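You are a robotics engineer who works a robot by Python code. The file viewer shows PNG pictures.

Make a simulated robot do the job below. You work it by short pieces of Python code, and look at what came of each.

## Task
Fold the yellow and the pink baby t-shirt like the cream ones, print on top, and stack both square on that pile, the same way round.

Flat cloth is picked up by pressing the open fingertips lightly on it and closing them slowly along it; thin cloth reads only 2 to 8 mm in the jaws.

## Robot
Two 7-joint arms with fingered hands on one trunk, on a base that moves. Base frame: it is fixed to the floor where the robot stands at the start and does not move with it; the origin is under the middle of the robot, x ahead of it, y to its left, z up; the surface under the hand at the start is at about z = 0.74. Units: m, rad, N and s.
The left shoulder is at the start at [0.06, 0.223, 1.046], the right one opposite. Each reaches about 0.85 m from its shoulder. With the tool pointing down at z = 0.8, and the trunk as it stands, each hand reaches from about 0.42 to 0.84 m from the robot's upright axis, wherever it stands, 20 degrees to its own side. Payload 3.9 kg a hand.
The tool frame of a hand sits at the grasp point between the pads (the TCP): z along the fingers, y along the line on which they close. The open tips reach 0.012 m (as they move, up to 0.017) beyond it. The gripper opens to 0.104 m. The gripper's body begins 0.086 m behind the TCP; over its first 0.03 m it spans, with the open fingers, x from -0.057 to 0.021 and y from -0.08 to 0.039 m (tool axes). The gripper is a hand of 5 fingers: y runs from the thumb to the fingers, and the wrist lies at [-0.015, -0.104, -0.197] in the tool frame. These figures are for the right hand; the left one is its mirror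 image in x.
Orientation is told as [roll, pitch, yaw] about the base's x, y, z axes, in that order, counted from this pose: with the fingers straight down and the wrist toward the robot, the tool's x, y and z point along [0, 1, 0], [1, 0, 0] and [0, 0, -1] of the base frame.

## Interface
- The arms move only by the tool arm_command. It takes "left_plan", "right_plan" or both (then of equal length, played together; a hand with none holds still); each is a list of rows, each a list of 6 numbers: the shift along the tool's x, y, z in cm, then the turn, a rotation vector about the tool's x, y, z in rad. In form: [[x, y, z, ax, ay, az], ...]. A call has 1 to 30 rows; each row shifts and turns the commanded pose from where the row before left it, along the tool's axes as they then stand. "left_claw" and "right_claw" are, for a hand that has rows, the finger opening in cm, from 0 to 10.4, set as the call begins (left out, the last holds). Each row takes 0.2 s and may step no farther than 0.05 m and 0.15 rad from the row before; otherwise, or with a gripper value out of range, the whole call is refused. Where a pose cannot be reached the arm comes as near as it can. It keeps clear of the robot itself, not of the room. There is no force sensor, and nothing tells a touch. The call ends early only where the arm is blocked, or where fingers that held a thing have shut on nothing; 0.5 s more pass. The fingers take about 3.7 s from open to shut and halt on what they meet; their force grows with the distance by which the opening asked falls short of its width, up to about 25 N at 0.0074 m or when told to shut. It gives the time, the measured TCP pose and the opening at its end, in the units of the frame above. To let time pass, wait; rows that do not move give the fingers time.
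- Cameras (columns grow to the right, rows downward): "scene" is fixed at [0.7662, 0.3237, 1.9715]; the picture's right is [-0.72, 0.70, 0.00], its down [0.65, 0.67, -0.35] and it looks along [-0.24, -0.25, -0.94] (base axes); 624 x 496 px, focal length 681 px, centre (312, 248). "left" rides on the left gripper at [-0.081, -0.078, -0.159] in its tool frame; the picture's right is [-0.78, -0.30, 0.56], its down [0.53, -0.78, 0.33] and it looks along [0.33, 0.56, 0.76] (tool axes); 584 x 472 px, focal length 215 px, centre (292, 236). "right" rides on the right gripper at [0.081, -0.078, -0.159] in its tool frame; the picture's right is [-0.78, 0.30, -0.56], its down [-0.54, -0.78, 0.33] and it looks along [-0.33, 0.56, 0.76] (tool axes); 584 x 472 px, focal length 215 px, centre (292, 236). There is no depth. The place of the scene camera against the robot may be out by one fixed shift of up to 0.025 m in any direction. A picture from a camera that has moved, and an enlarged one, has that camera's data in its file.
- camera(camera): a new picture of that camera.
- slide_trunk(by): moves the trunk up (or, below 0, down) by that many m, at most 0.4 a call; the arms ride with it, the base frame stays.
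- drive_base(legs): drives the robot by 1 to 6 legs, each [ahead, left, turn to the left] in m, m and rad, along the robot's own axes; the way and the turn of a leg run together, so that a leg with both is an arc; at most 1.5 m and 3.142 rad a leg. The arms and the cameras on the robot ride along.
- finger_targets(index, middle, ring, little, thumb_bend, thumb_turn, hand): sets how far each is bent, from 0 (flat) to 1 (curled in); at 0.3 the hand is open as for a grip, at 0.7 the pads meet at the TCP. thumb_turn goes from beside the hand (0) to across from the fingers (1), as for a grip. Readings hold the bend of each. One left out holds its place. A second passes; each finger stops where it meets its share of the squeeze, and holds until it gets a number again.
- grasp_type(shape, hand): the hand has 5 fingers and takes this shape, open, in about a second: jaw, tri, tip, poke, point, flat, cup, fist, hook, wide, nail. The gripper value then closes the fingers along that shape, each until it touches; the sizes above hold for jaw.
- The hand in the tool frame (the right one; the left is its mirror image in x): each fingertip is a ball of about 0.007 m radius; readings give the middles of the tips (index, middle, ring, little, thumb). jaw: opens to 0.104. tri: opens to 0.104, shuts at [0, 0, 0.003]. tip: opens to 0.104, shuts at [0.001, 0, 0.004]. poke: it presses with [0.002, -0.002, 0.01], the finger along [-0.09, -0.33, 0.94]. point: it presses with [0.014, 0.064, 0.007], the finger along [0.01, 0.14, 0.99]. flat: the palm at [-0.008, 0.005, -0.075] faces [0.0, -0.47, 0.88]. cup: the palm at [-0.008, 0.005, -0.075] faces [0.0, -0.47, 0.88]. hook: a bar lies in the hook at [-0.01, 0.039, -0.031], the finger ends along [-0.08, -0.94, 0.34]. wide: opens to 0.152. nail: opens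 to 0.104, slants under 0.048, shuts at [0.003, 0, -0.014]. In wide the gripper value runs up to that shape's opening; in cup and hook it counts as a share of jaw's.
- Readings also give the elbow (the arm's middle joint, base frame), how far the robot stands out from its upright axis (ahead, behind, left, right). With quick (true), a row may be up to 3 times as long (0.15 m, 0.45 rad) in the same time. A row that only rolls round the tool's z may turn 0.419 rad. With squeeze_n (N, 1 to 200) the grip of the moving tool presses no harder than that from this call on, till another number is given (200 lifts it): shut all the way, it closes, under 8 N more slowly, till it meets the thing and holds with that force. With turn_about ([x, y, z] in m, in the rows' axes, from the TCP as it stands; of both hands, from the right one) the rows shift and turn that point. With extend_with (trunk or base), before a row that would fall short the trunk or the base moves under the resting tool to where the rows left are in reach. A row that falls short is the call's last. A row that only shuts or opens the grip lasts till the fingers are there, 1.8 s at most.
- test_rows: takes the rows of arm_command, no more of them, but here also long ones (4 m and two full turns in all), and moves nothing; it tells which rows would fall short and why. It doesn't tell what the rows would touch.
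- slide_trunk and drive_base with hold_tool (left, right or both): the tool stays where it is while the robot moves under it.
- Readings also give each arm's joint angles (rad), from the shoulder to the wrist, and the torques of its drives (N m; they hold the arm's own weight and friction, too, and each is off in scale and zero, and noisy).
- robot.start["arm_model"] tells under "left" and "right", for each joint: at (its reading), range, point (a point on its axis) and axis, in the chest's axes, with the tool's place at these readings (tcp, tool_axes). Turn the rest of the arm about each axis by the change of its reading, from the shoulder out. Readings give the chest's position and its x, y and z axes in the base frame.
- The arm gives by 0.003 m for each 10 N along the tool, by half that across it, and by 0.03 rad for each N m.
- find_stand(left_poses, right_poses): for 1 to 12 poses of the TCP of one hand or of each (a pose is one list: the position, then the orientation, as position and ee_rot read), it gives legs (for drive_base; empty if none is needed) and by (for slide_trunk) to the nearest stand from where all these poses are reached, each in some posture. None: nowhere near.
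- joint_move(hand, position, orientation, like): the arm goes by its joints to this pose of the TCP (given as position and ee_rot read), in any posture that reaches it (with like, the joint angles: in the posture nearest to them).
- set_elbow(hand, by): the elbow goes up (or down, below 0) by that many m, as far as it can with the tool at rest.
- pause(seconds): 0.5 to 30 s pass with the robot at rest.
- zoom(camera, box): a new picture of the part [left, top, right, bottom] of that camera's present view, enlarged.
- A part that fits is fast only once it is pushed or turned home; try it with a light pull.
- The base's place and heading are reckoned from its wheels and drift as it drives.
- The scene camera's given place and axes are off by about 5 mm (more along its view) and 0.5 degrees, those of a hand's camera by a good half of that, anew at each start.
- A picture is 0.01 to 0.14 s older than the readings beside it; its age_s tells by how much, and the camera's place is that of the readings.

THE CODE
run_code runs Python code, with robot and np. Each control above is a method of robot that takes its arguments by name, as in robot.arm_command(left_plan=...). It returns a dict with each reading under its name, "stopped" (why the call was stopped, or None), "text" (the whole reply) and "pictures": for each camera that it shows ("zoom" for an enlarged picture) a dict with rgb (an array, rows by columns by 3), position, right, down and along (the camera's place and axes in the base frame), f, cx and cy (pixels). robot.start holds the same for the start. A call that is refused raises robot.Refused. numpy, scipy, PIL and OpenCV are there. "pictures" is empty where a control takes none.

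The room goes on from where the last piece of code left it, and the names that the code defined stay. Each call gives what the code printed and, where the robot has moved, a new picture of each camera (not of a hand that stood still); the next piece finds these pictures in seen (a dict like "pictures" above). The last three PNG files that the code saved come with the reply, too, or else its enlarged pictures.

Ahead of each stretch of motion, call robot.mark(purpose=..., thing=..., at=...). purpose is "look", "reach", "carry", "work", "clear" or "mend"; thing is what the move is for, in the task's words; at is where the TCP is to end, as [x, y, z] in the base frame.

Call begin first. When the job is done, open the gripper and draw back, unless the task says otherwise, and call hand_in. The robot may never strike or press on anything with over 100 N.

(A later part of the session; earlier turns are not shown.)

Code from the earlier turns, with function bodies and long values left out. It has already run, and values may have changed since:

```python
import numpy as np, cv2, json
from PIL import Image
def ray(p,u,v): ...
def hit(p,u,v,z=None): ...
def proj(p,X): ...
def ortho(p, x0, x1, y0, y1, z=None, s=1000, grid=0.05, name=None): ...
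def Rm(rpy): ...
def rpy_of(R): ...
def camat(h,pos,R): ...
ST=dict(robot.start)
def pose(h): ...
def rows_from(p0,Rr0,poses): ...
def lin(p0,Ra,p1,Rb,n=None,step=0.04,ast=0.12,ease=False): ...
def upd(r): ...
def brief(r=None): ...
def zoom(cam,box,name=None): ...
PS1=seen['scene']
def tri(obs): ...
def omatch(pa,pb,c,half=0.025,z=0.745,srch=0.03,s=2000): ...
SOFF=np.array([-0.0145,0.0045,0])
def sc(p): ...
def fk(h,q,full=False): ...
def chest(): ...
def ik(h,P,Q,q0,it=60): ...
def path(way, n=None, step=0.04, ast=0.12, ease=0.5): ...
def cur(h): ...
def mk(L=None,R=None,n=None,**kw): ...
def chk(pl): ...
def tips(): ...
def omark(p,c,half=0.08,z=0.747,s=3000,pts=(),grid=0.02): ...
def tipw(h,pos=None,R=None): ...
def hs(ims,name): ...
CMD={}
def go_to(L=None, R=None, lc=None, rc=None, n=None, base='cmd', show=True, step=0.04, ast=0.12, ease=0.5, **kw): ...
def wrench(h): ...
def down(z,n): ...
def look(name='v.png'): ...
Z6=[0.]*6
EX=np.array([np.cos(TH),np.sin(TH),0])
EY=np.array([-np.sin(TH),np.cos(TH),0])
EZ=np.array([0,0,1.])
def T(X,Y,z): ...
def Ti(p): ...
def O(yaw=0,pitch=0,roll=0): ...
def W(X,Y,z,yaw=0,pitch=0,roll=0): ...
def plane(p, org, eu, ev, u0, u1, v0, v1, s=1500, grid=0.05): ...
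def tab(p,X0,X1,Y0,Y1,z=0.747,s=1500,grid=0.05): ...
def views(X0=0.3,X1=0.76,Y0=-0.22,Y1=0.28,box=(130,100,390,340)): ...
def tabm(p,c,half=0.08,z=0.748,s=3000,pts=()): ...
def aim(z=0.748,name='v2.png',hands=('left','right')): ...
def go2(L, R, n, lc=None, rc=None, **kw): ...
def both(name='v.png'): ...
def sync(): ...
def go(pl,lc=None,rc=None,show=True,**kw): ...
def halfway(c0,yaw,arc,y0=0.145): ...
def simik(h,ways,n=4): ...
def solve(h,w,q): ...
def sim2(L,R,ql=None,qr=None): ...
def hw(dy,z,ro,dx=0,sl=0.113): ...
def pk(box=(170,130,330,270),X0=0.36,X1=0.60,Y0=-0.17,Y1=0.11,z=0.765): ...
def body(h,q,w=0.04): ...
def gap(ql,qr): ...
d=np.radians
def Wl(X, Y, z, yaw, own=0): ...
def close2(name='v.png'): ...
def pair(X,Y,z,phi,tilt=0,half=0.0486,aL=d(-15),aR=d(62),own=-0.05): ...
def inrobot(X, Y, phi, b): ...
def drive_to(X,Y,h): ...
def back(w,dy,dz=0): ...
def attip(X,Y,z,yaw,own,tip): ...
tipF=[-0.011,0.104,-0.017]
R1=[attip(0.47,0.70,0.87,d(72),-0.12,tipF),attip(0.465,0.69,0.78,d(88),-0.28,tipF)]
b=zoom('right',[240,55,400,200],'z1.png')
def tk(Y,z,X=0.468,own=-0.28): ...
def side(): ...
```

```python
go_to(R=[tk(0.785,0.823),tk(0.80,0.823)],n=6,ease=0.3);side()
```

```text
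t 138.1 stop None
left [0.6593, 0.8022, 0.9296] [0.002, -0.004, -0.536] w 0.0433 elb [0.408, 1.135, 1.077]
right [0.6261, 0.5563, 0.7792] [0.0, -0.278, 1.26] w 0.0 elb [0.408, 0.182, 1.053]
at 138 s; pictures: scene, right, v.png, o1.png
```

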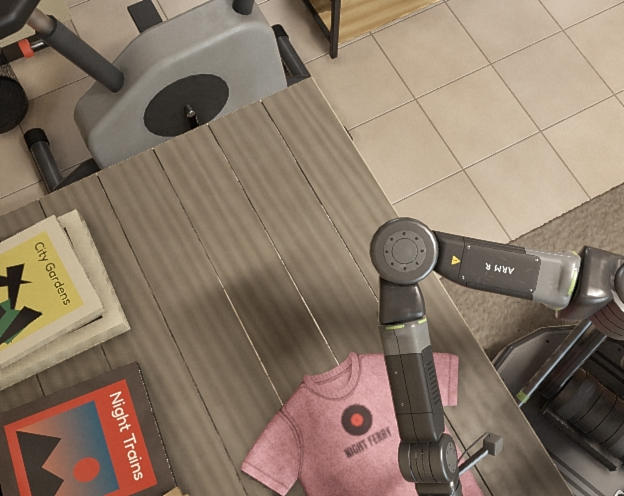

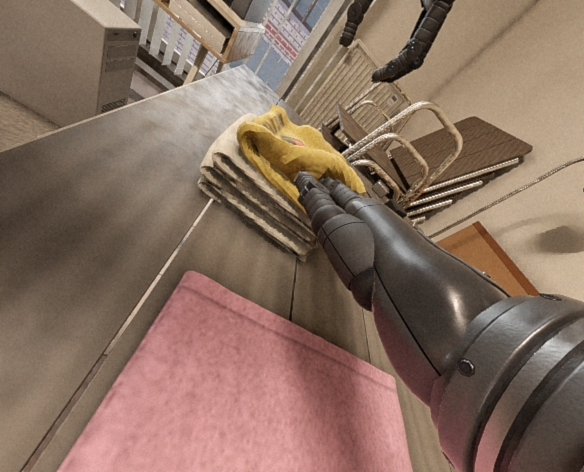

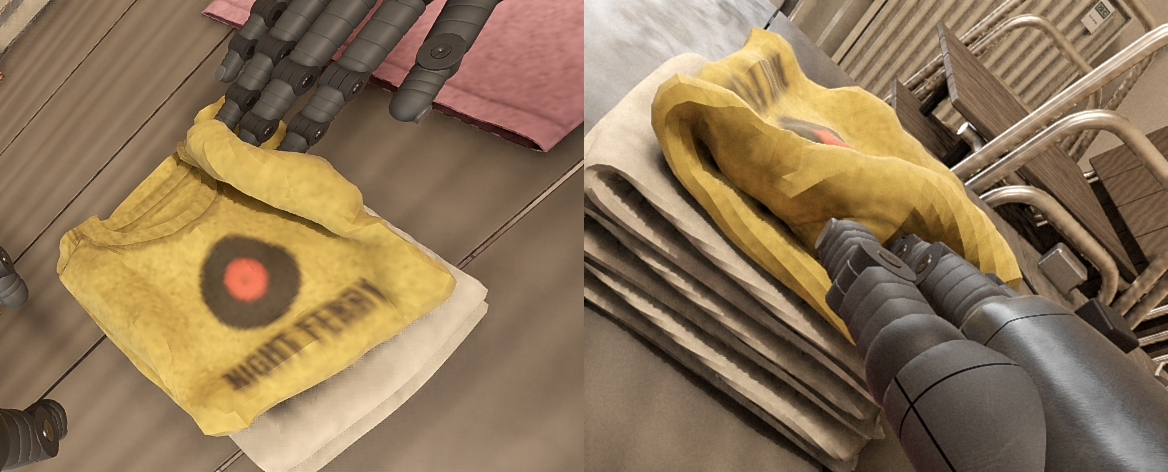

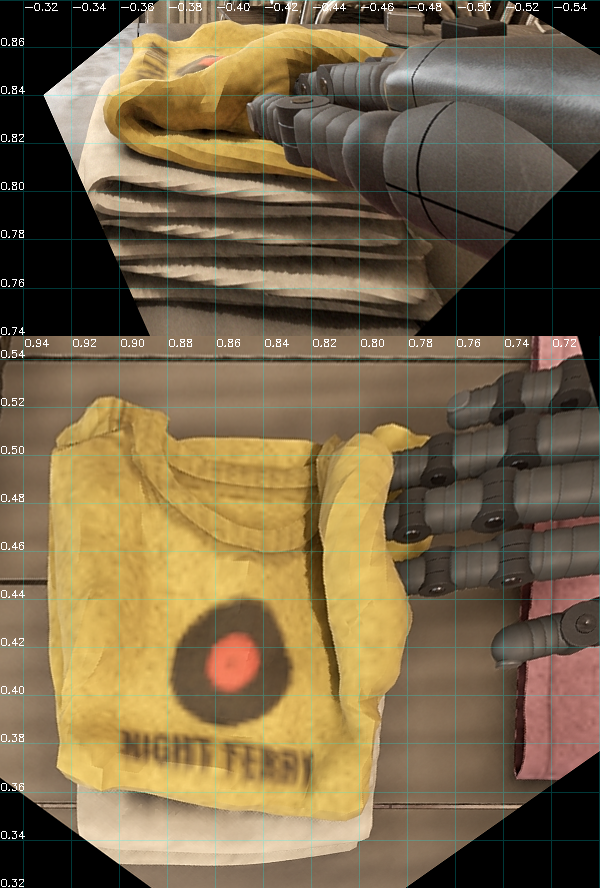

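```python
tipL=ST['left_fingertips'][1];print(ST['left_fingertips'])
def lt(Y,z,X=0.462,own=0.05,yaw=-88): return attip(X,Y,z,d(yaw),own,tipL)
L1=[attip(0.46,0.89,0.89,d(-55),0.03,tipL),lt(0.852,0.852),lt(0.842,0.841)]
L2=[lt(0.815,0.844),lt(0.79,0.851)];R2=[tk(0.81,0.822),tk(0.822,0.821)]
go2(L1+L2,[CMD['right']]*3+R2,20,test=True)
```

```text
[[-0.0051, 0.0286, 0.0044], [0.0104, 0.0285, 0.0032], [0.0271, 0.0287, 0.0], [0.043, 0.0306, -0.0128], [-0.0002, -0.0294, 0.003]]
left_plan 20 max step 1.77 0.125
right_plan 20 max step 0.78 0.0
every row is in reach
left fingertips at the last pose, as now bent (base frame): [[0.641, 0.641, 0.851], [0.658, 0.637, 0.852], [0.673, 0.633, 0.855], [0.688, 0.626, 0.866], [0.66, 0.695, 0.854]]
right fingertips at the last pose, as now bent (base frame): [[0.647, 0.662, 0.826], [0.672, 0.666, 0.824], [0.69, 0.651, 0.826], [0.703, 0.62, 0.831], [0.607, 0.629, 0.837]]
at 138 s; pictures: scene
```

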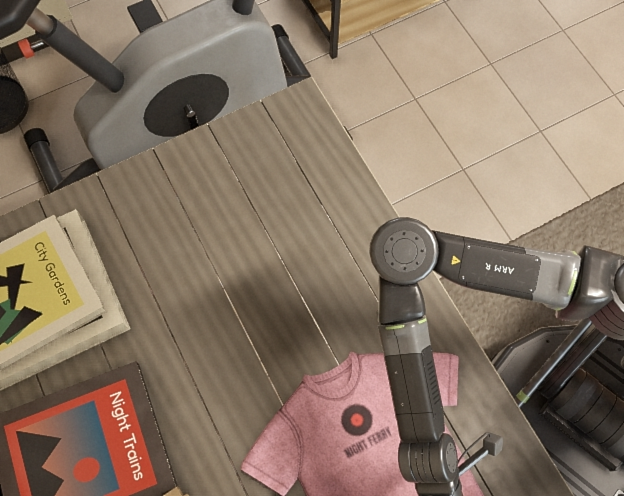

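```python
L1=[attip(0.455,0.89,0.89,d(-55),0.03,tipL),lt(0.855,0.855,0.456),lt(0.843,0.842,0.456)]
robot.mark(purpose='mend',thing='folded yellow t-shirt',at=list(lt(0.79,0.851)[0]))
go_to(L=L1,step=0.03)
L2=[lt(0.815,0.844,0.456),lt(0.792,0.851,0.456)];R2=[tk(0.808,0.822),tk(0.822,0.821)]
go2(L2,R2,8,ease=0.3)
def side():
    b=zoom('right',[215,85,405,260]);a=zoom('left',[200,170,420,400])
    hs([a['rgb'],b['rgb']],'v.png')
    i1=plane(b,0.775*EY,EZ,-EX,0.74,0.88,-0.56,-0.31,s=2400,grid=0.02);i2=tab(a,0.32,0.55,0.70,0.95,z=0.825,s=2400,grid=0.02)
    Image.fromarray(np.vstack([i1,i2])).save('o1.png')
side()
```

```text
Traceback (most recent call last):
  File "code70", line 4, in <module>
    go_to(L=L1,step=0.03)
    ~~~~~^^^^^^^^^^^^^^^^
  File "code15", line 13, in go_to
    r=go(pl,lc,rc,show=show,**kw)
  File "code31", line 6, in go
    r=_go(pl,lc,rc,show,**kw)
  File "code12", line 6, in go
    r=upd(robot.arm_command(**a,**kw))
          ~~~~~~~~~~~~~~~~~^^^^^^^^^^
Refused: row 9 steps farther than a row can; nothing moved
at 138 s; pictures: scene
```

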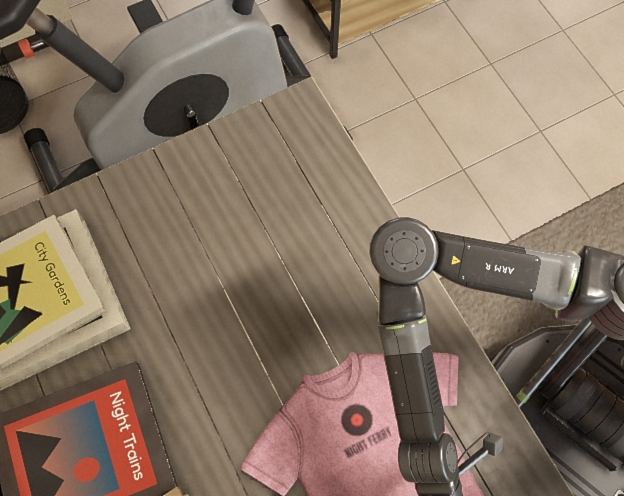

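```python
go_to(L=L1,step=0.03,ast=0.10)
L2=[lt(0.815,0.844,0.456),lt(0.792,0.851,0.456)];R2=[tk(0.808,0.822),tk(0.822,0.821)]
go2(L2,R2,8,ease=0.3)
def side():
    b=zoom('right',[215,85,405,260]);a=zoom('left',[200,170,420,400])
    hs([a['rgb'],b['rgb']],'v.png')
    i1=plane(b,0.775*EY,EZ,-EX,0.74,0.88,-0.56,-0.31,s=2400,grid=0.02);i2=tab(a,0.32,0.55,0.70,0.95,z=0.825,s=2400,grid=0.02)
    Image.fromarray(np.vstack([i1,i2])).save('o1.png')
side()
```

```text
t 142.4 stop None
left [0.662, 0.7193, 0.847] [-0.007, 0.049, -1.808] w 0.0433 elb [0.478, 1.037, 1.014]
right [0.6259, 0.5557, 0.7794] [0.0, -0.278, 1.26] w 0.0 elb [0.407, 0.182, 1.054]
t 144.7 stop None
left [0.6491, 0.6705, 0.8573] [-0.005, 0.047, -1.81] w 0.0403 elb [0.49, 1.008, 1.018]
right [0.6318, 0.5764, 0.7758] [0.009, -0.277, 1.265] w 0.096 elb [0.427, 0.196, 1.055]
at 145 s; pictures: scene, right, left, v.png, o1.png
```

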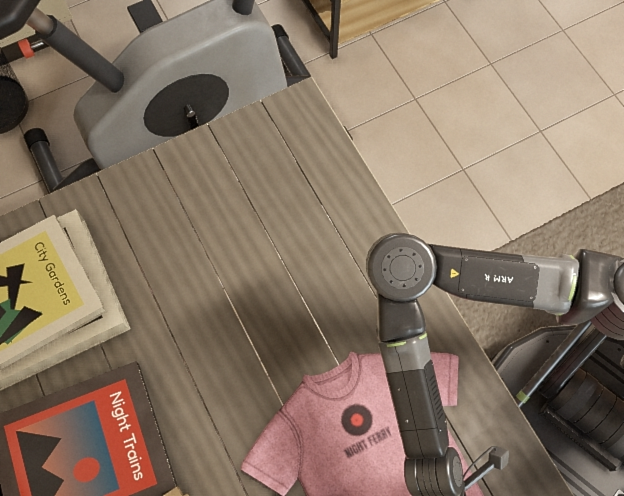

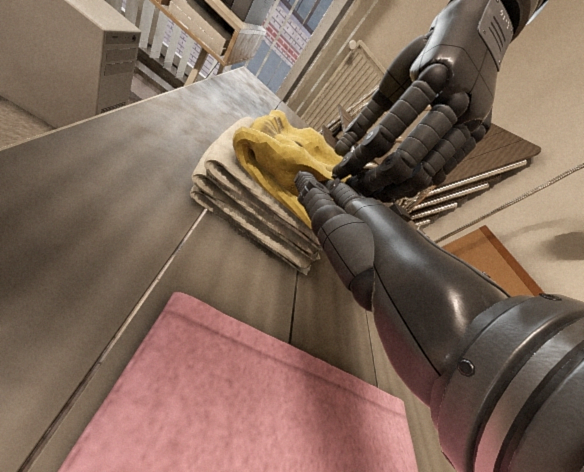

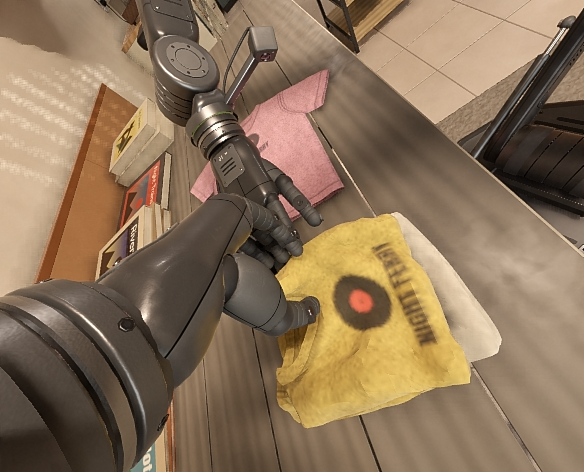

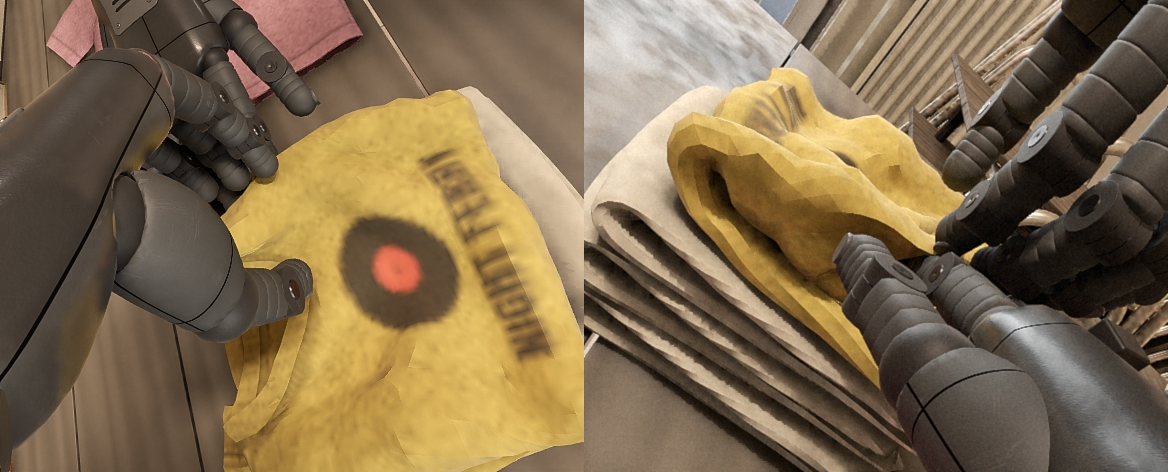

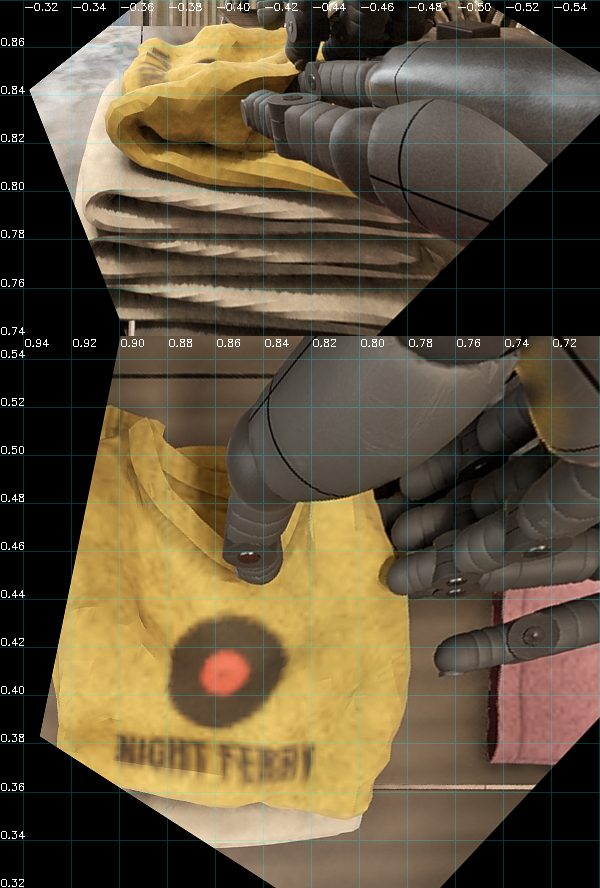

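```python
robot.mark(purpose='clear',thing='folded yellow t-shirt',at=list(tk(0.72,0.83)[0]))
go2([lt(0.786,0.857,0.456),lt(0.786,0.857,0.456),lt(0.787,0.862,0.456)],[tk(0.812,0.822,0.469),tk(0.775,0.825,0.478),tk(0.735,0.828,0.485)],9,ease=0.3)
side()
```

```text
t 147.0 stop None
left [0.6478, 0.6656, 0.8665] [-0.007, 0.049, -1.808] w 0.0424 elb [0.492, 1.004, 1.022]
right [0.6253, 0.4889, 0.7844] [0.0, -0.279, 1.262] w 0.096 elb [0.355, 0.154, 1.04]
at 147 s; pictures: scene, right, left, v.png, o1.png
```

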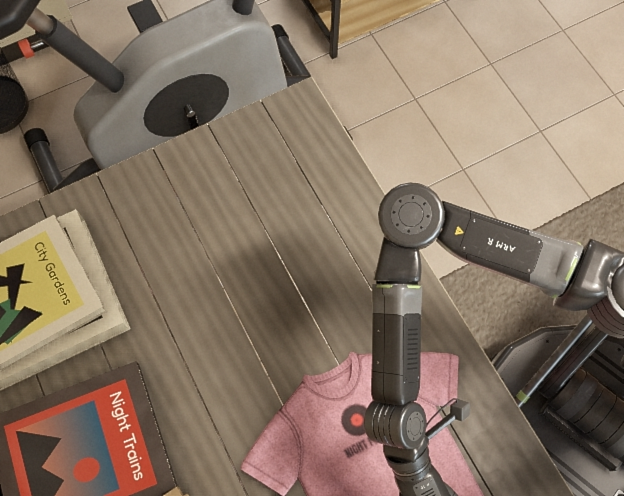

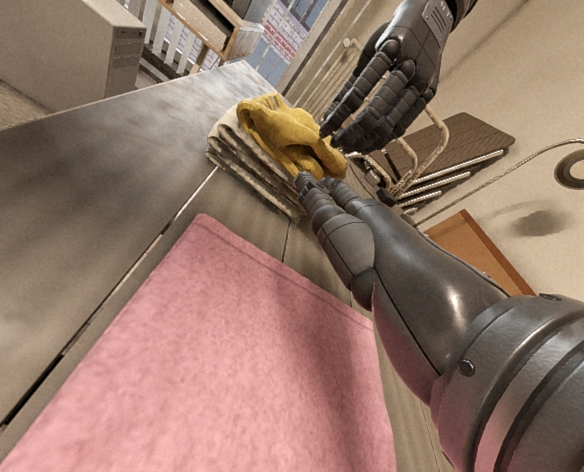

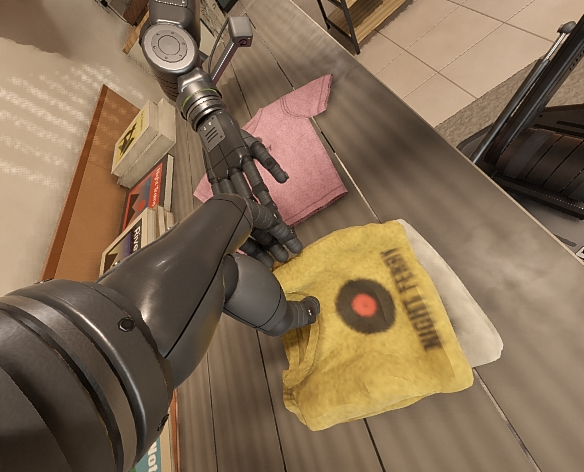

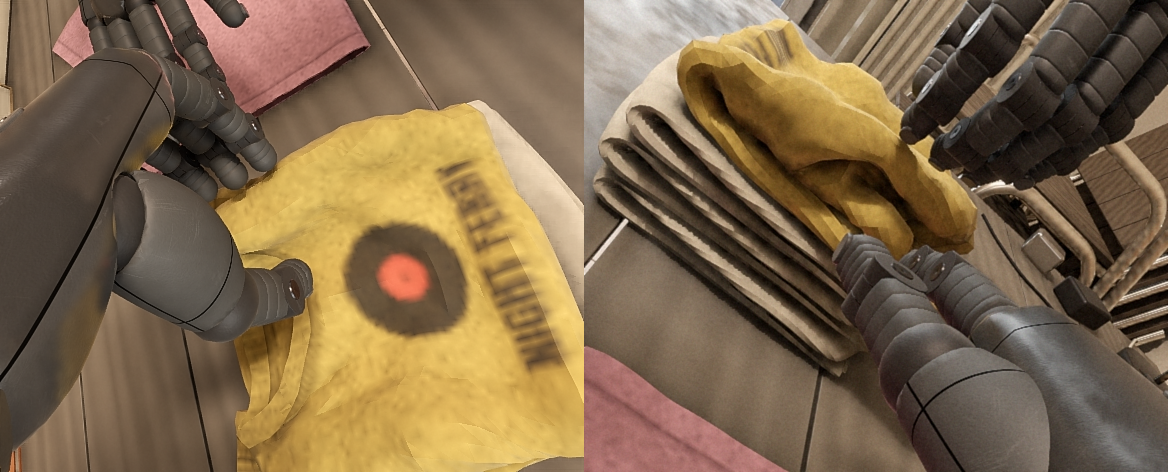

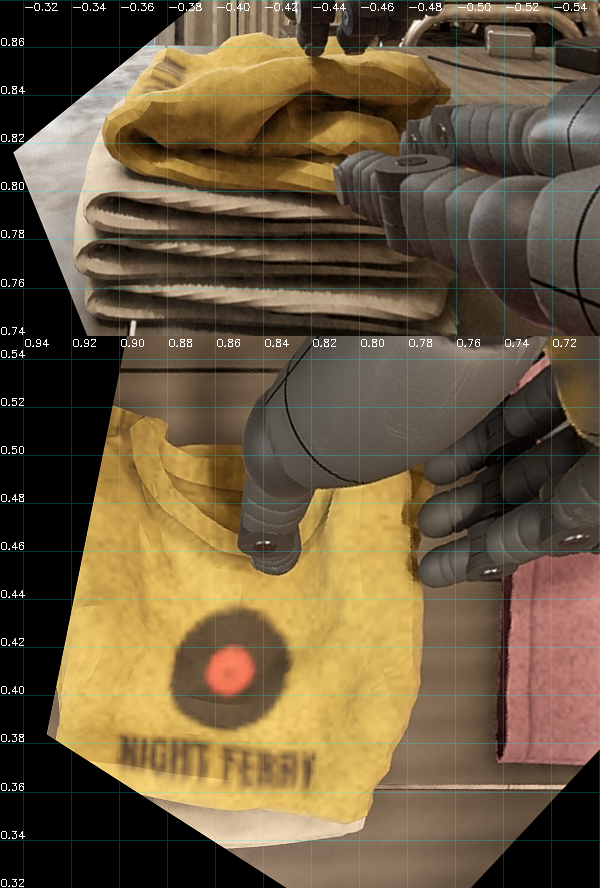

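```python
robot.mark(purpose='mend',thing='folded yellow t-shirt',at=list(lt(0.803,0.818,0.445)[0]))
go_to(L=[lt(0.80,0.862,0.447),lt(0.803,0.84,0.445),lt(0.803,0.817,0.445)],n=6);side();import shutil;shutil.copy('o1.png','o0.png')
robot.mark(purpose='clear',thing='folded yellow t-shirt',at=list(T(0.5,0.85,0.92)))
go_to(L=[lt(0.803,0.86,0.445),Wl(0.52,0.85,0.93,d(-50))],ast=0.1)
b=zoom('right',[200,70,390,245]);a=zoom('left',[280,170,560,440]);hs([a['rgb'],b['rgb']],'v.png')
i1=plane(b,0.775*EY,EZ,-EX,0.74,0.88,-0.56,-0.31,s=2400,grid=0.02);i2=tab(a,0.32,0.55,0.70,0.95,z=0.828,s=2400,grid=0.02)
hs([np.array(Image.open('o0.png')),np.vstack([i1,i2])],'o1.png')
```

```text
t 148.7 stop None
left [0.6412, 0.6837, 0.8222] [-0.007, 0.049, -1.808] w 0.0424 elb [0.482, 1.023, 1.0]
right [0.6253, 0.4888, 0.7847] [-0.002, -0.279, 1.262] w 0.096 elb [0.355, 0.153, 1.04]
t 152.4 stop None
left [0.7298, 0.6792, 0.9298] [-0.002, 0.004, -1.14] w 0.0424 elb [0.488, 1.014, 1.071]
right [0.6253, 0.4889, 0.7847] [-0.002, -0.279, 1.262] w 0.096 elb [0.355, 0.153, 1.039]
at 152 s; pictures: scene, left, o0.png, v.png, o1.png
```

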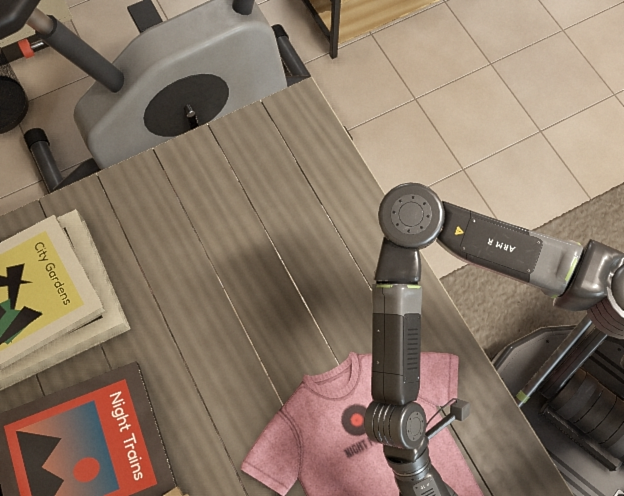

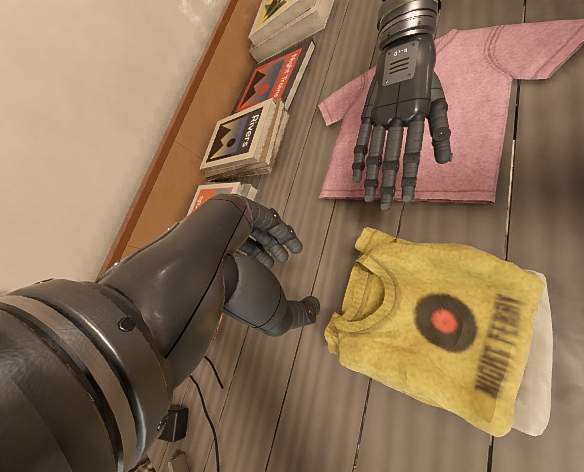

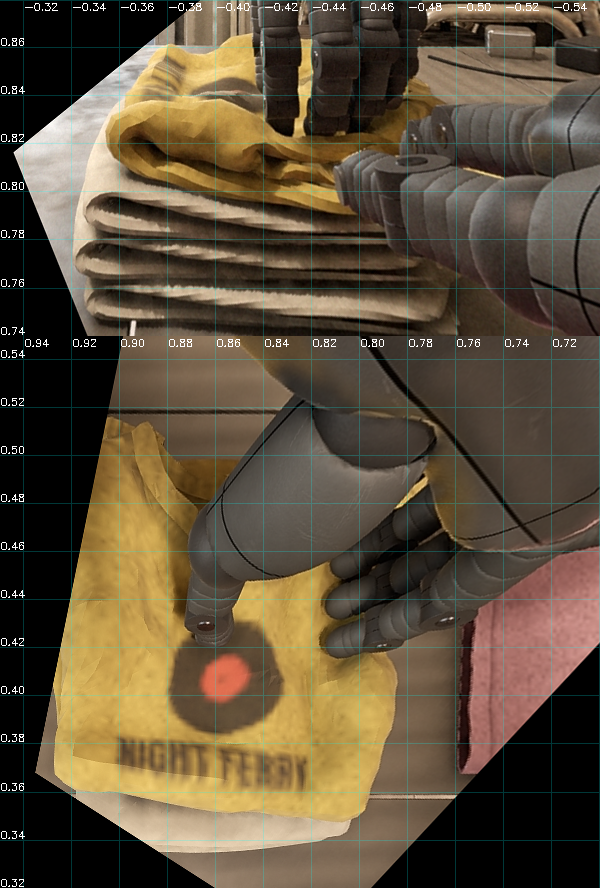

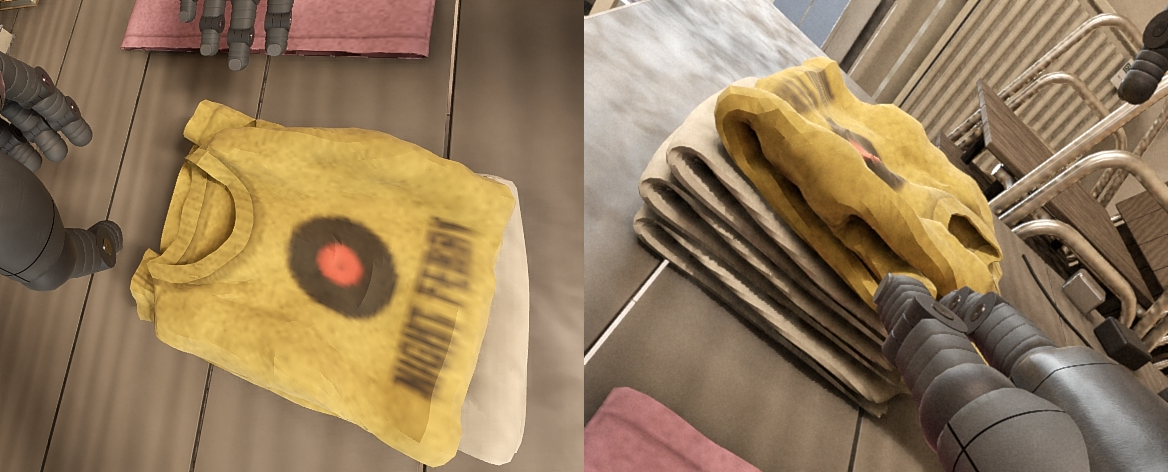

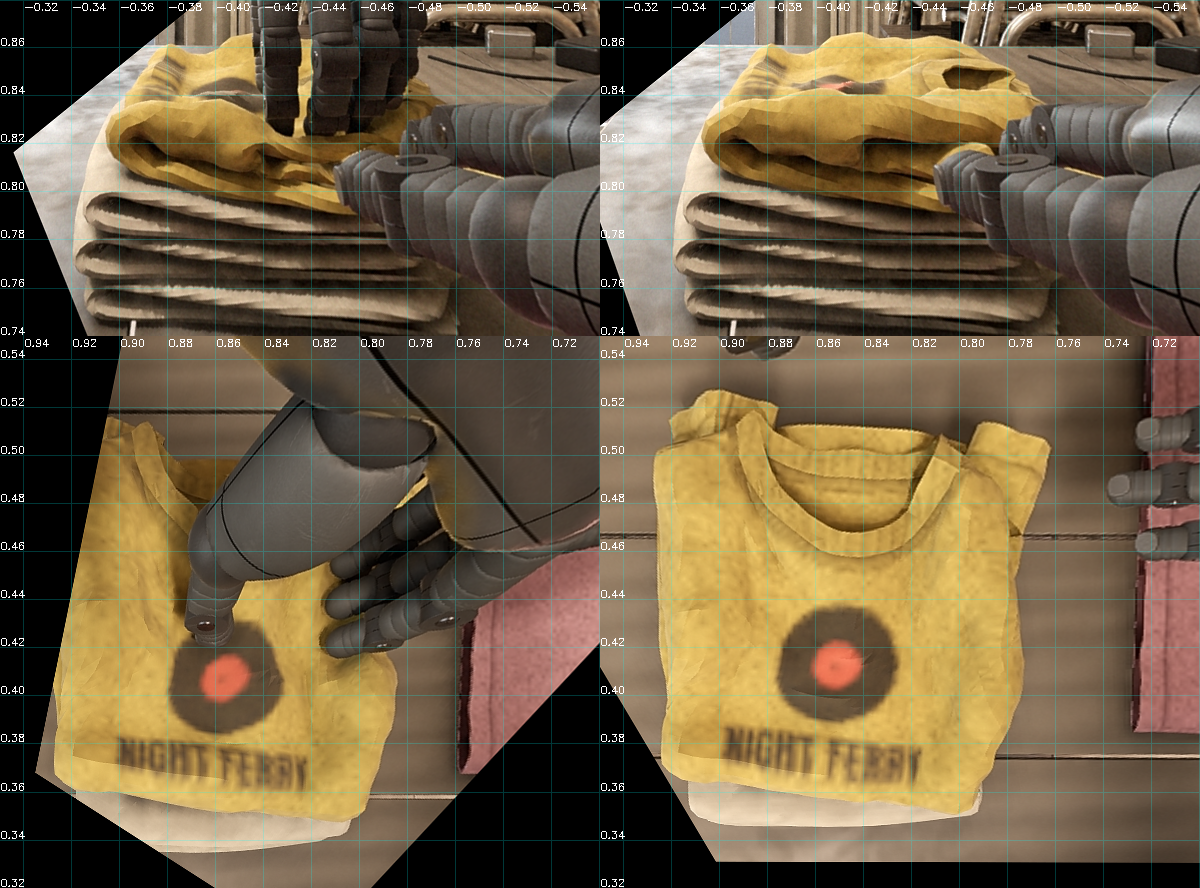

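```python
robot.mark(purpose='reach',thing='pink t-shirt',at=list(T(0.68,0.42,0.78)))
sync()
go_to(R=[Wl(0.49,0.62,0.85,d(70),-0.15),Wl(0.54,0.72-0.07,0.93,d(48),0)],ast=0.1)
r=upd(robot.grasp_type(shape='jaw',hand='right'));print(r['right_fingertips'],r['right_grip_width'])
r=drive_to(0.02,0.37,d(-3))
```

```text
t 155.4 stop None
left [0.7297, 0.6792, 0.9298] [-0.002, 0.003, -1.141] w 0.0424 elb [0.488, 1.015, 1.071]
right [0.6946, 0.4817, 0.9291] [-0.004, 0.002, 0.569] w 0.096 elb [0.4, 0.188, 1.123]
[[0.0064, 0.0587, 0.0025], [-0.011, 0.0611, 0.0036], [-0.0284, 0.0626, -0.0006], [-0.0435, 0.058, -0.02], [0.011, -0.0527, 0.0039]] 0.0999
[0.010184641426149131, -0.32075379992993847, -0.4203598775598299]
t 159.2 stop None
left [0.6538, 0.1183, 0.9296] [-0.002, 0.003, -1.578] w 0.0424 elb [0.576, 0.521, 1.075]
right [0.5387, -0.0456, 0.9288] [-0.004, 0.002, 0.131] w 0.1032 elb [0.136, -0.19, 1.119]
base [0.0185259 0.3765197 0.       ] -0.064 [0.65, 0.41, 0.38, 0.58]
at 159 s; pictures: scene, right, left
```

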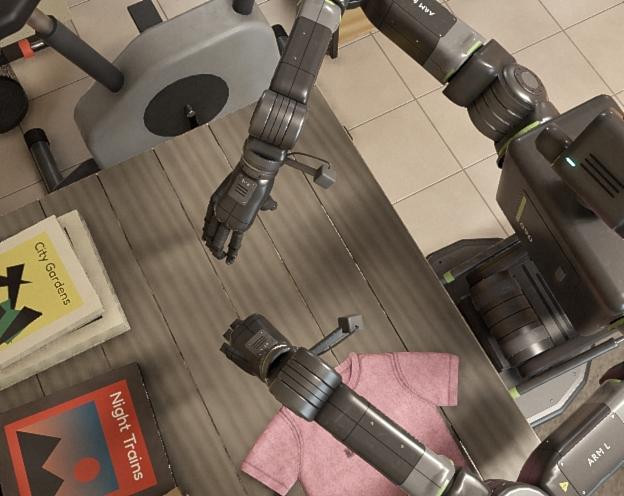

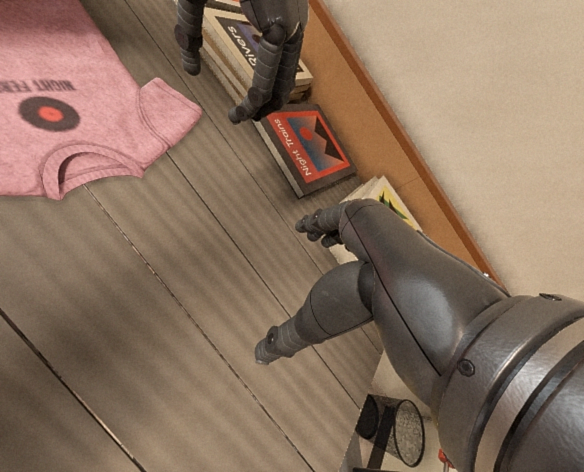

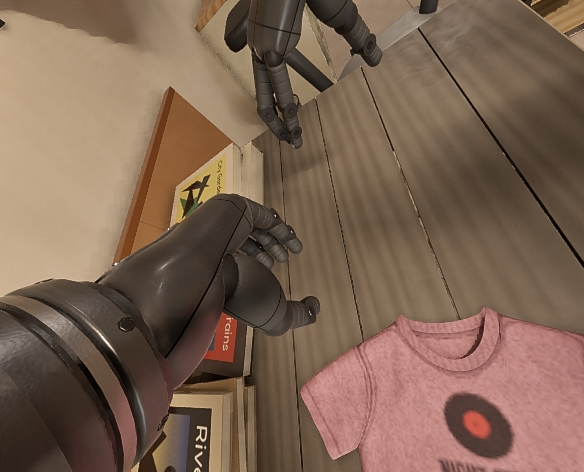

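```python
a=zoom('left',[290,285,584,472]);b=zoom('right',[0,20,230,215]);s=sc(zoom('scene',[230,330,480,496]))
for q,nm in((a,'L'),(b,'R')):
  for c in[(0.735,0.405),(0.585,0.34),(0.495,0.345),(0.69,0.48)]:
    w=T(c[0],c[1],0);ua,ub,m,dd=omatch(sc(PS1),q,w[:2],half=0.02,z=0.747,srch=0.02);print(nm,c,round(m,2),Ti(dd).round(4))
hs([tab(q,0.29,0.79,0.30,0.72,z=0.747,s=1400,grid=0.05) for q in(a,b,sc(PS1))],'o1.png')
```

```text
L (0.735, 0.405) 0.32 [ 0.0248 -0.0144  0.    ]
L (0.585, 0.34) 0.92 [ 0.004 -0.003  0.   ]
L (0.495, 0.345) 0.9 [ 0.0051 -0.0017  0.    ]
L (0.69, 0.48) 0.78 [ 0.0074 -0.0042  0.    ]
R (0.735, 0.405) 0.57 [ 0.0031 -0.0147  0.    ]
R (0.585, 0.34) 0.88 [ 0.0039 -0.0046  0.    ]
R (0.495, 0.345) 0.82 [ 0.0051 -0.0017  0.    ]
R (0.69, 0.48) 0.8 [0.0109 0.002  0.    ]
at 159 s; pictures: o1.png
```

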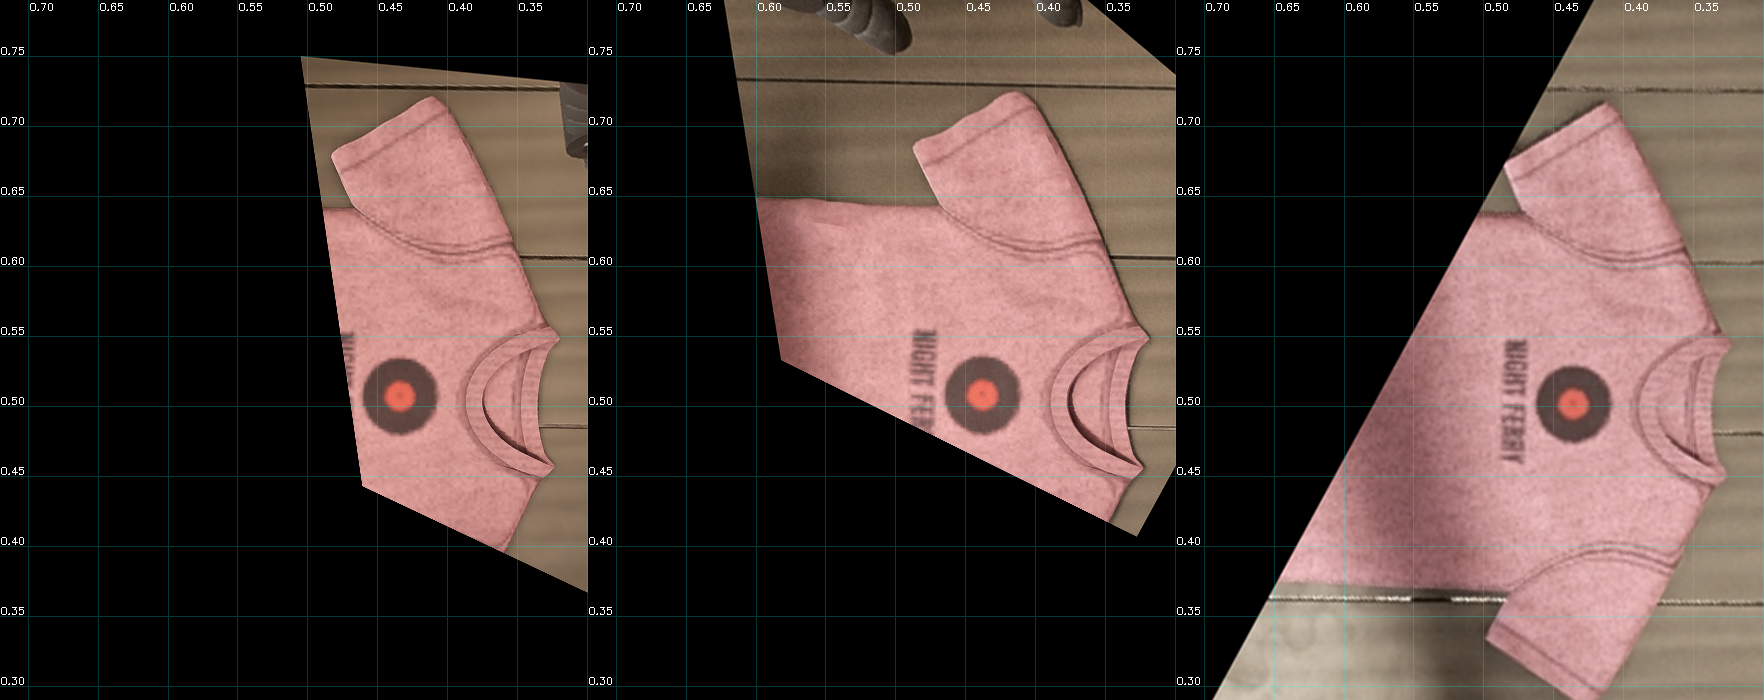

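```python
SOFF=SOFF+T(0.005,-0.003,0)
sync()
L1=[Wl(0.62,0.52,0.89,d(-35)),Wl(0.625,0.647,0.782,d(-4))]
R1=[Wl(0.63,0.30,0.88,d(27)),Wl(0.685,0.419,0.782,d(29))]
def elb(h,w,q=None):
    cp,cR=chest();q,e,mg=solve(h,w,ST[h+'_joint angles'] if q is None else q);return Ti(cp+cR@fk(h,q,True)[2][3]).round(3),round(mg,2),q
print(elb('left',L1[0])[:2],elb('left',L1[1])[:2]);go2(L1,R1,15,test=True)
robot.mark(purpose='reach',thing='pink t-shirt',at=list(R1[-1][0]))
go2(L1,R1,15,lc=2.8,rc=3.0);aim();print(Ti(np.array(ST['left_elbow'])))
```

```text
(array([0.35 , 0.824, 1.06 ]), np.float64(0.73)) (array([0.297, 0.867, 1.027]), np.float64(0.69))
left_plan 15 max step 3.17 0.103
right_plan 15 max step 3.15 0.009
every row is in reach
left fingertips at the last pose, as now bent (base frame): [[0.8, 0.44, 0.777], [0.806, 0.457, 0.777], [0.812, 0.471, 0.781], [0.819, 0.485, 0.793], [0.748, 0.465, 0.778]]
right fingertips at the last pose, as now bent (base frame): [[0.828, 0.238, 0.779], [0.833, 0.221, 0.778], [0.837, 0.206, 0.782], [0.838, 0.19, 0.802], [0.715, 0.205, 0.78]]
t 162.7 stop None
left [0.7759, 0.4572, 0.781] [0.002, 0.0, -0.342] w 0.0268 elb [0.495, 0.766, 1.025]
right [0.7721, 0.222, 0.7811] [0.002, 0.003, 0.239] w 0.0293 elb [0.41, 0.02, 1.064]
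[0.27100921 0.87082433 1.025     ]
at 163 s; pictures: scene, right, left, v2.png
```

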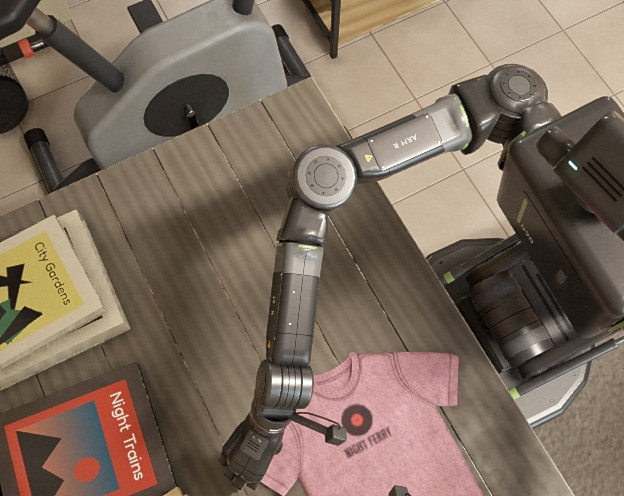

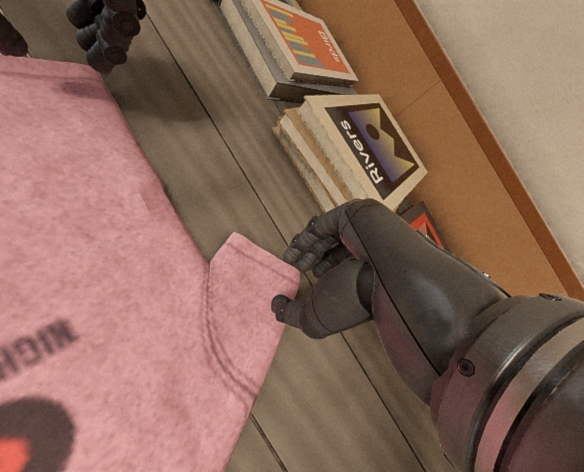

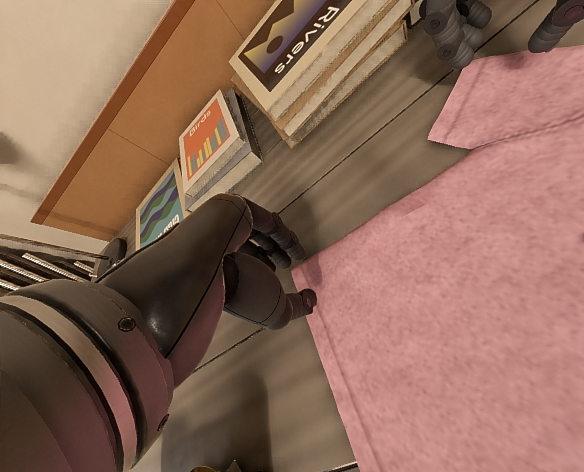

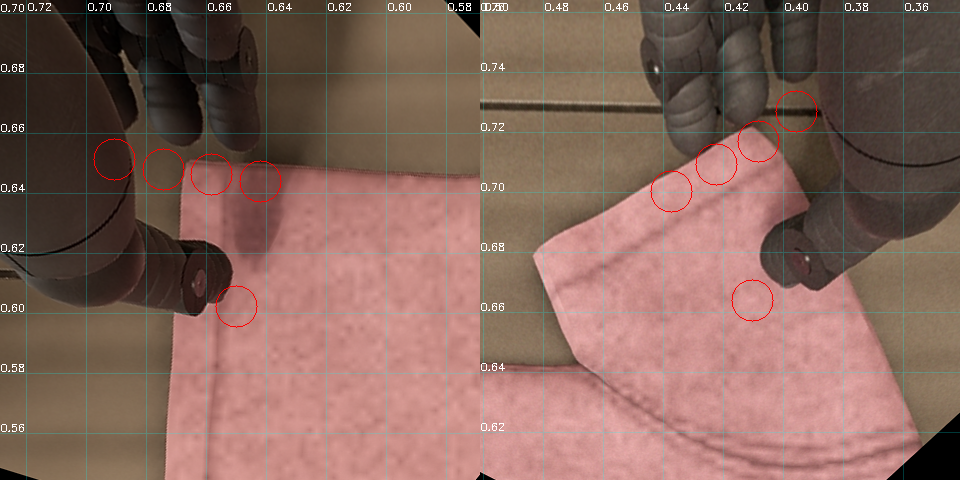

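```python
robot.mark(purpose='reach',thing='pink t-shirt',at=list(T(0.688,0.413,0.751)))
go2([Wl(0.626,0.643,0.7512,d(-4))],[Wl(0.688,0.413,0.7512,d(29))],4,ease=1);tips()
r=go(dict(left_plan=[Z6],right_plan=[Z6]),0,0);tips();look();
```

```text
t 163.9 stop None
left [0.7761, 0.4532, 0.7534] [0.002, -0.004, -0.344] w 0.027 elb [0.499, 0.76, 1.014]
right [0.7736, 0.2154, 0.7534] [0.002, 0.0, 0.239] w 0.0295 elb [0.412, 0.022, 1.05]
left tips tool [[-0.0053, 0.0199, 0.004], [0.0111, 0.0211, 0.0042], [0.0272, 0.0216, 0.0], [0.0436, 0.0239, -0.0116], [-0.0004, -0.0222, 0.0035]]
   base [[0.7931, 0.4415, 0.7495], [0.7997, 0.4565, 0.7493], [0.8056, 0.4715, 0.7535], [0.8133, 0.4862, 0.7652], [0.7551, 0.4603, 0.7498]] bend [0.6, 0.6, 0.6, 0.59, 0.6, 1.0] tq [11.18, 3.13, 6.1, 0.59, -0.13, 0.55, -0.18]
right tips tool [[0.0062, 0.022, 0.0043], [-0.0107, 0.0221, 0.0035], [-0.0273, 0.0223, 0.0005], [-0.0431, 0.0249, -0.0119], [0.0003, -0.0229, 0.0031]]
   base [[0.7935, 0.2266, 0.7491], [0.7976, 0.2102, 0.7499], [0.8017, 0.1942, 0.7528], [0.808, 0.1794, 0.7652], [0.7513, 0.2103, 0.7503]] bend [0.59, 0.59, 0.58, 0.58, 0.59, 1.0] tq [16.21, 0.6, 3.72, -1.21, -0.04, 0.21, -0.12]
t 166.3 stop None
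left [0.7764, 0.4517, 0.7535] [0.0, -0.005, -0.344] w 0.0 elb [0.5, 0.759, 1.013]
right [0.7743, 0.2148, 0.7536] [0.0, 0.0, 0.239] w 0.0 elb [0.412, 0.023, 1.05]
left tips tool [[-0.0063, 0.0052, 0.0052], [0.0109, 0.0028, 0.0044], [0.0264, -0.0005, -0.0002], [0.0431, 0.0012, -0.0127], [0.0003, -0.0063, 0.0035]]
   base [[0.7792, 0.444, 0.7483], [0.7827, 0.461, 0.7491], [0.7848, 0.4767, 0.7537], [0.792, 0.4919, 0.7662], [0.7706, 0.4541, 0.75]] bend [0.69, 0.71, 0.72, 0.72, 0.7, 1.0] tq [10.94, 3.63, 6.21, 0.6, -0.22, 0.49, -0.15]
right tips tool [[0.0061, 0.0029, 0.0035], [-0.0095, 0.0052, 0.0041], [-0.0273, -0.001, -0.0001], [-0.0436, 0.0014, -0.0127], [-0.0005, -0.0074, 0.0034]]
   base [[0.7757, 0.2214, 0.7501], [0.7816, 0.2068, 0.7495], [0.7798, 0.188, 0.7537], [0.786, 0.1728, 0.7663], [0.7672, 0.2126, 0.7502]] bend [0.7, 0.7, 0.72, 0.72, 0.7, 1.0] tq [15.13, 0.68, 3.22, -1.25, -0.1, 0.23, -0.12]
at 167 s; pictures: scene, right, left, v.png
```

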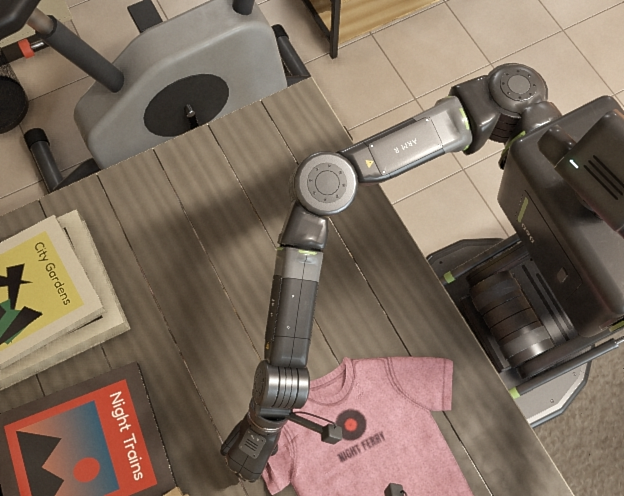

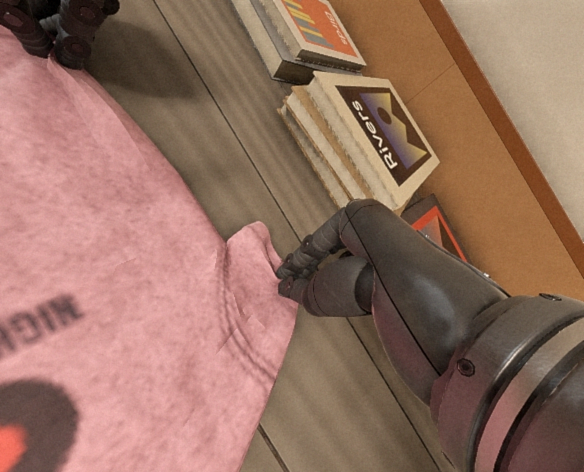

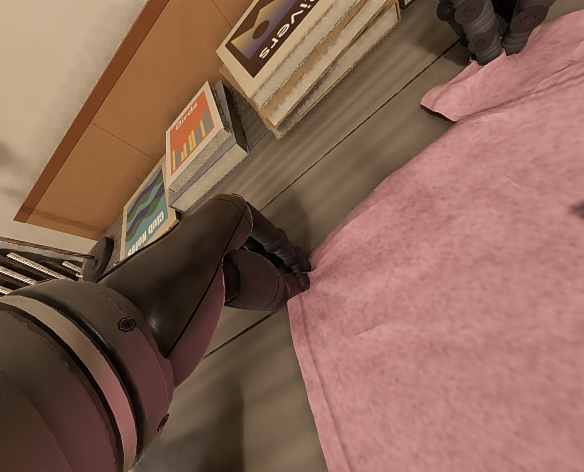

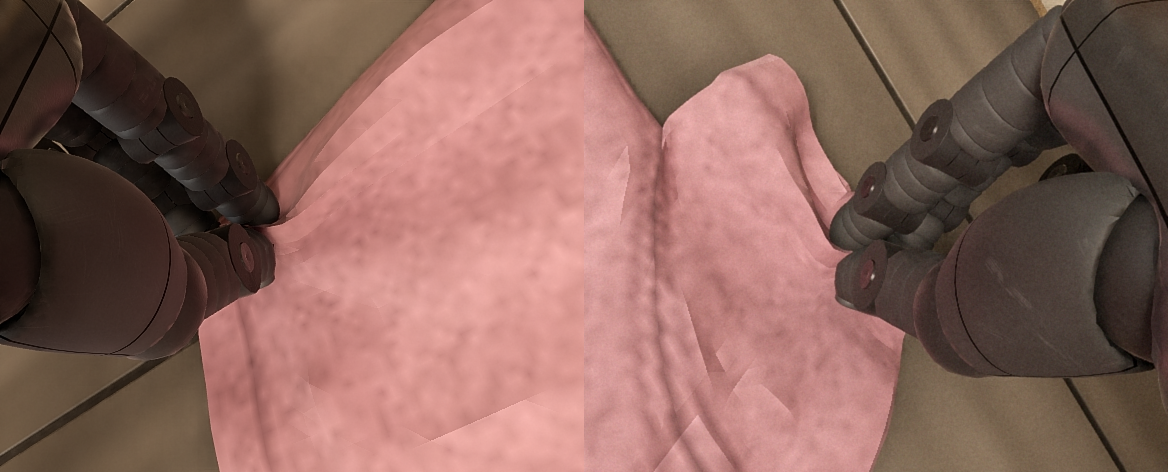

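```python
L1=[W(0.629,0.641,0.772,d(-4)),W(0.665,0.60,0.845,d(-4),-0.08)]
R1=[W(0.686,0.412,0.78,d(29)),W(0.69,0.375,0.90,d(25),-0.1)]
L2=[W(0.73,0.49,1.083,d(-4),-0.4)];R2=[W(0.715,0.265,1.15,d(17),-0.5)]
go2(L1+L2,R1+R2,20,test=True)
robot.mark(purpose='work',thing='pink t-shirt',at=list(R2[-1][0]))
go2(L1,R1,9);both();
```

```text
left_plan 20 max step 2.5 0.03
right_plan 20 max step 2.67 0.04
every row is in reach
left fingertips at the last pose, as now bent (base frame): [[0.838, 0.269, 1.08], [0.842, 0.285, 1.081], [0.843, 0.302, 1.084], [0.844, 0.318, 1.095], [0.83, 0.278, 1.078]]
right fingertips at the last pose, as now bent (base frame): [[0.764, 0.068, 1.148], [0.765, 0.054, 1.151], [0.758, 0.036, 1.154], [0.755, 0.022, 1.168], [0.755, 0.061, 1.144]]
t 171.8 stop None
left [0.8015, 0.3995, 0.8443] [0.002, -0.077, -0.342] w 0.0 elb [0.525, 0.728, 1.04]
right [0.7659, 0.1749, 0.9001] [-0.042, -0.086, 0.171] w 0.0 elb [0.379, -0.023, 1.136]
at 173 s; pictures: scene, right, left, v.png
```

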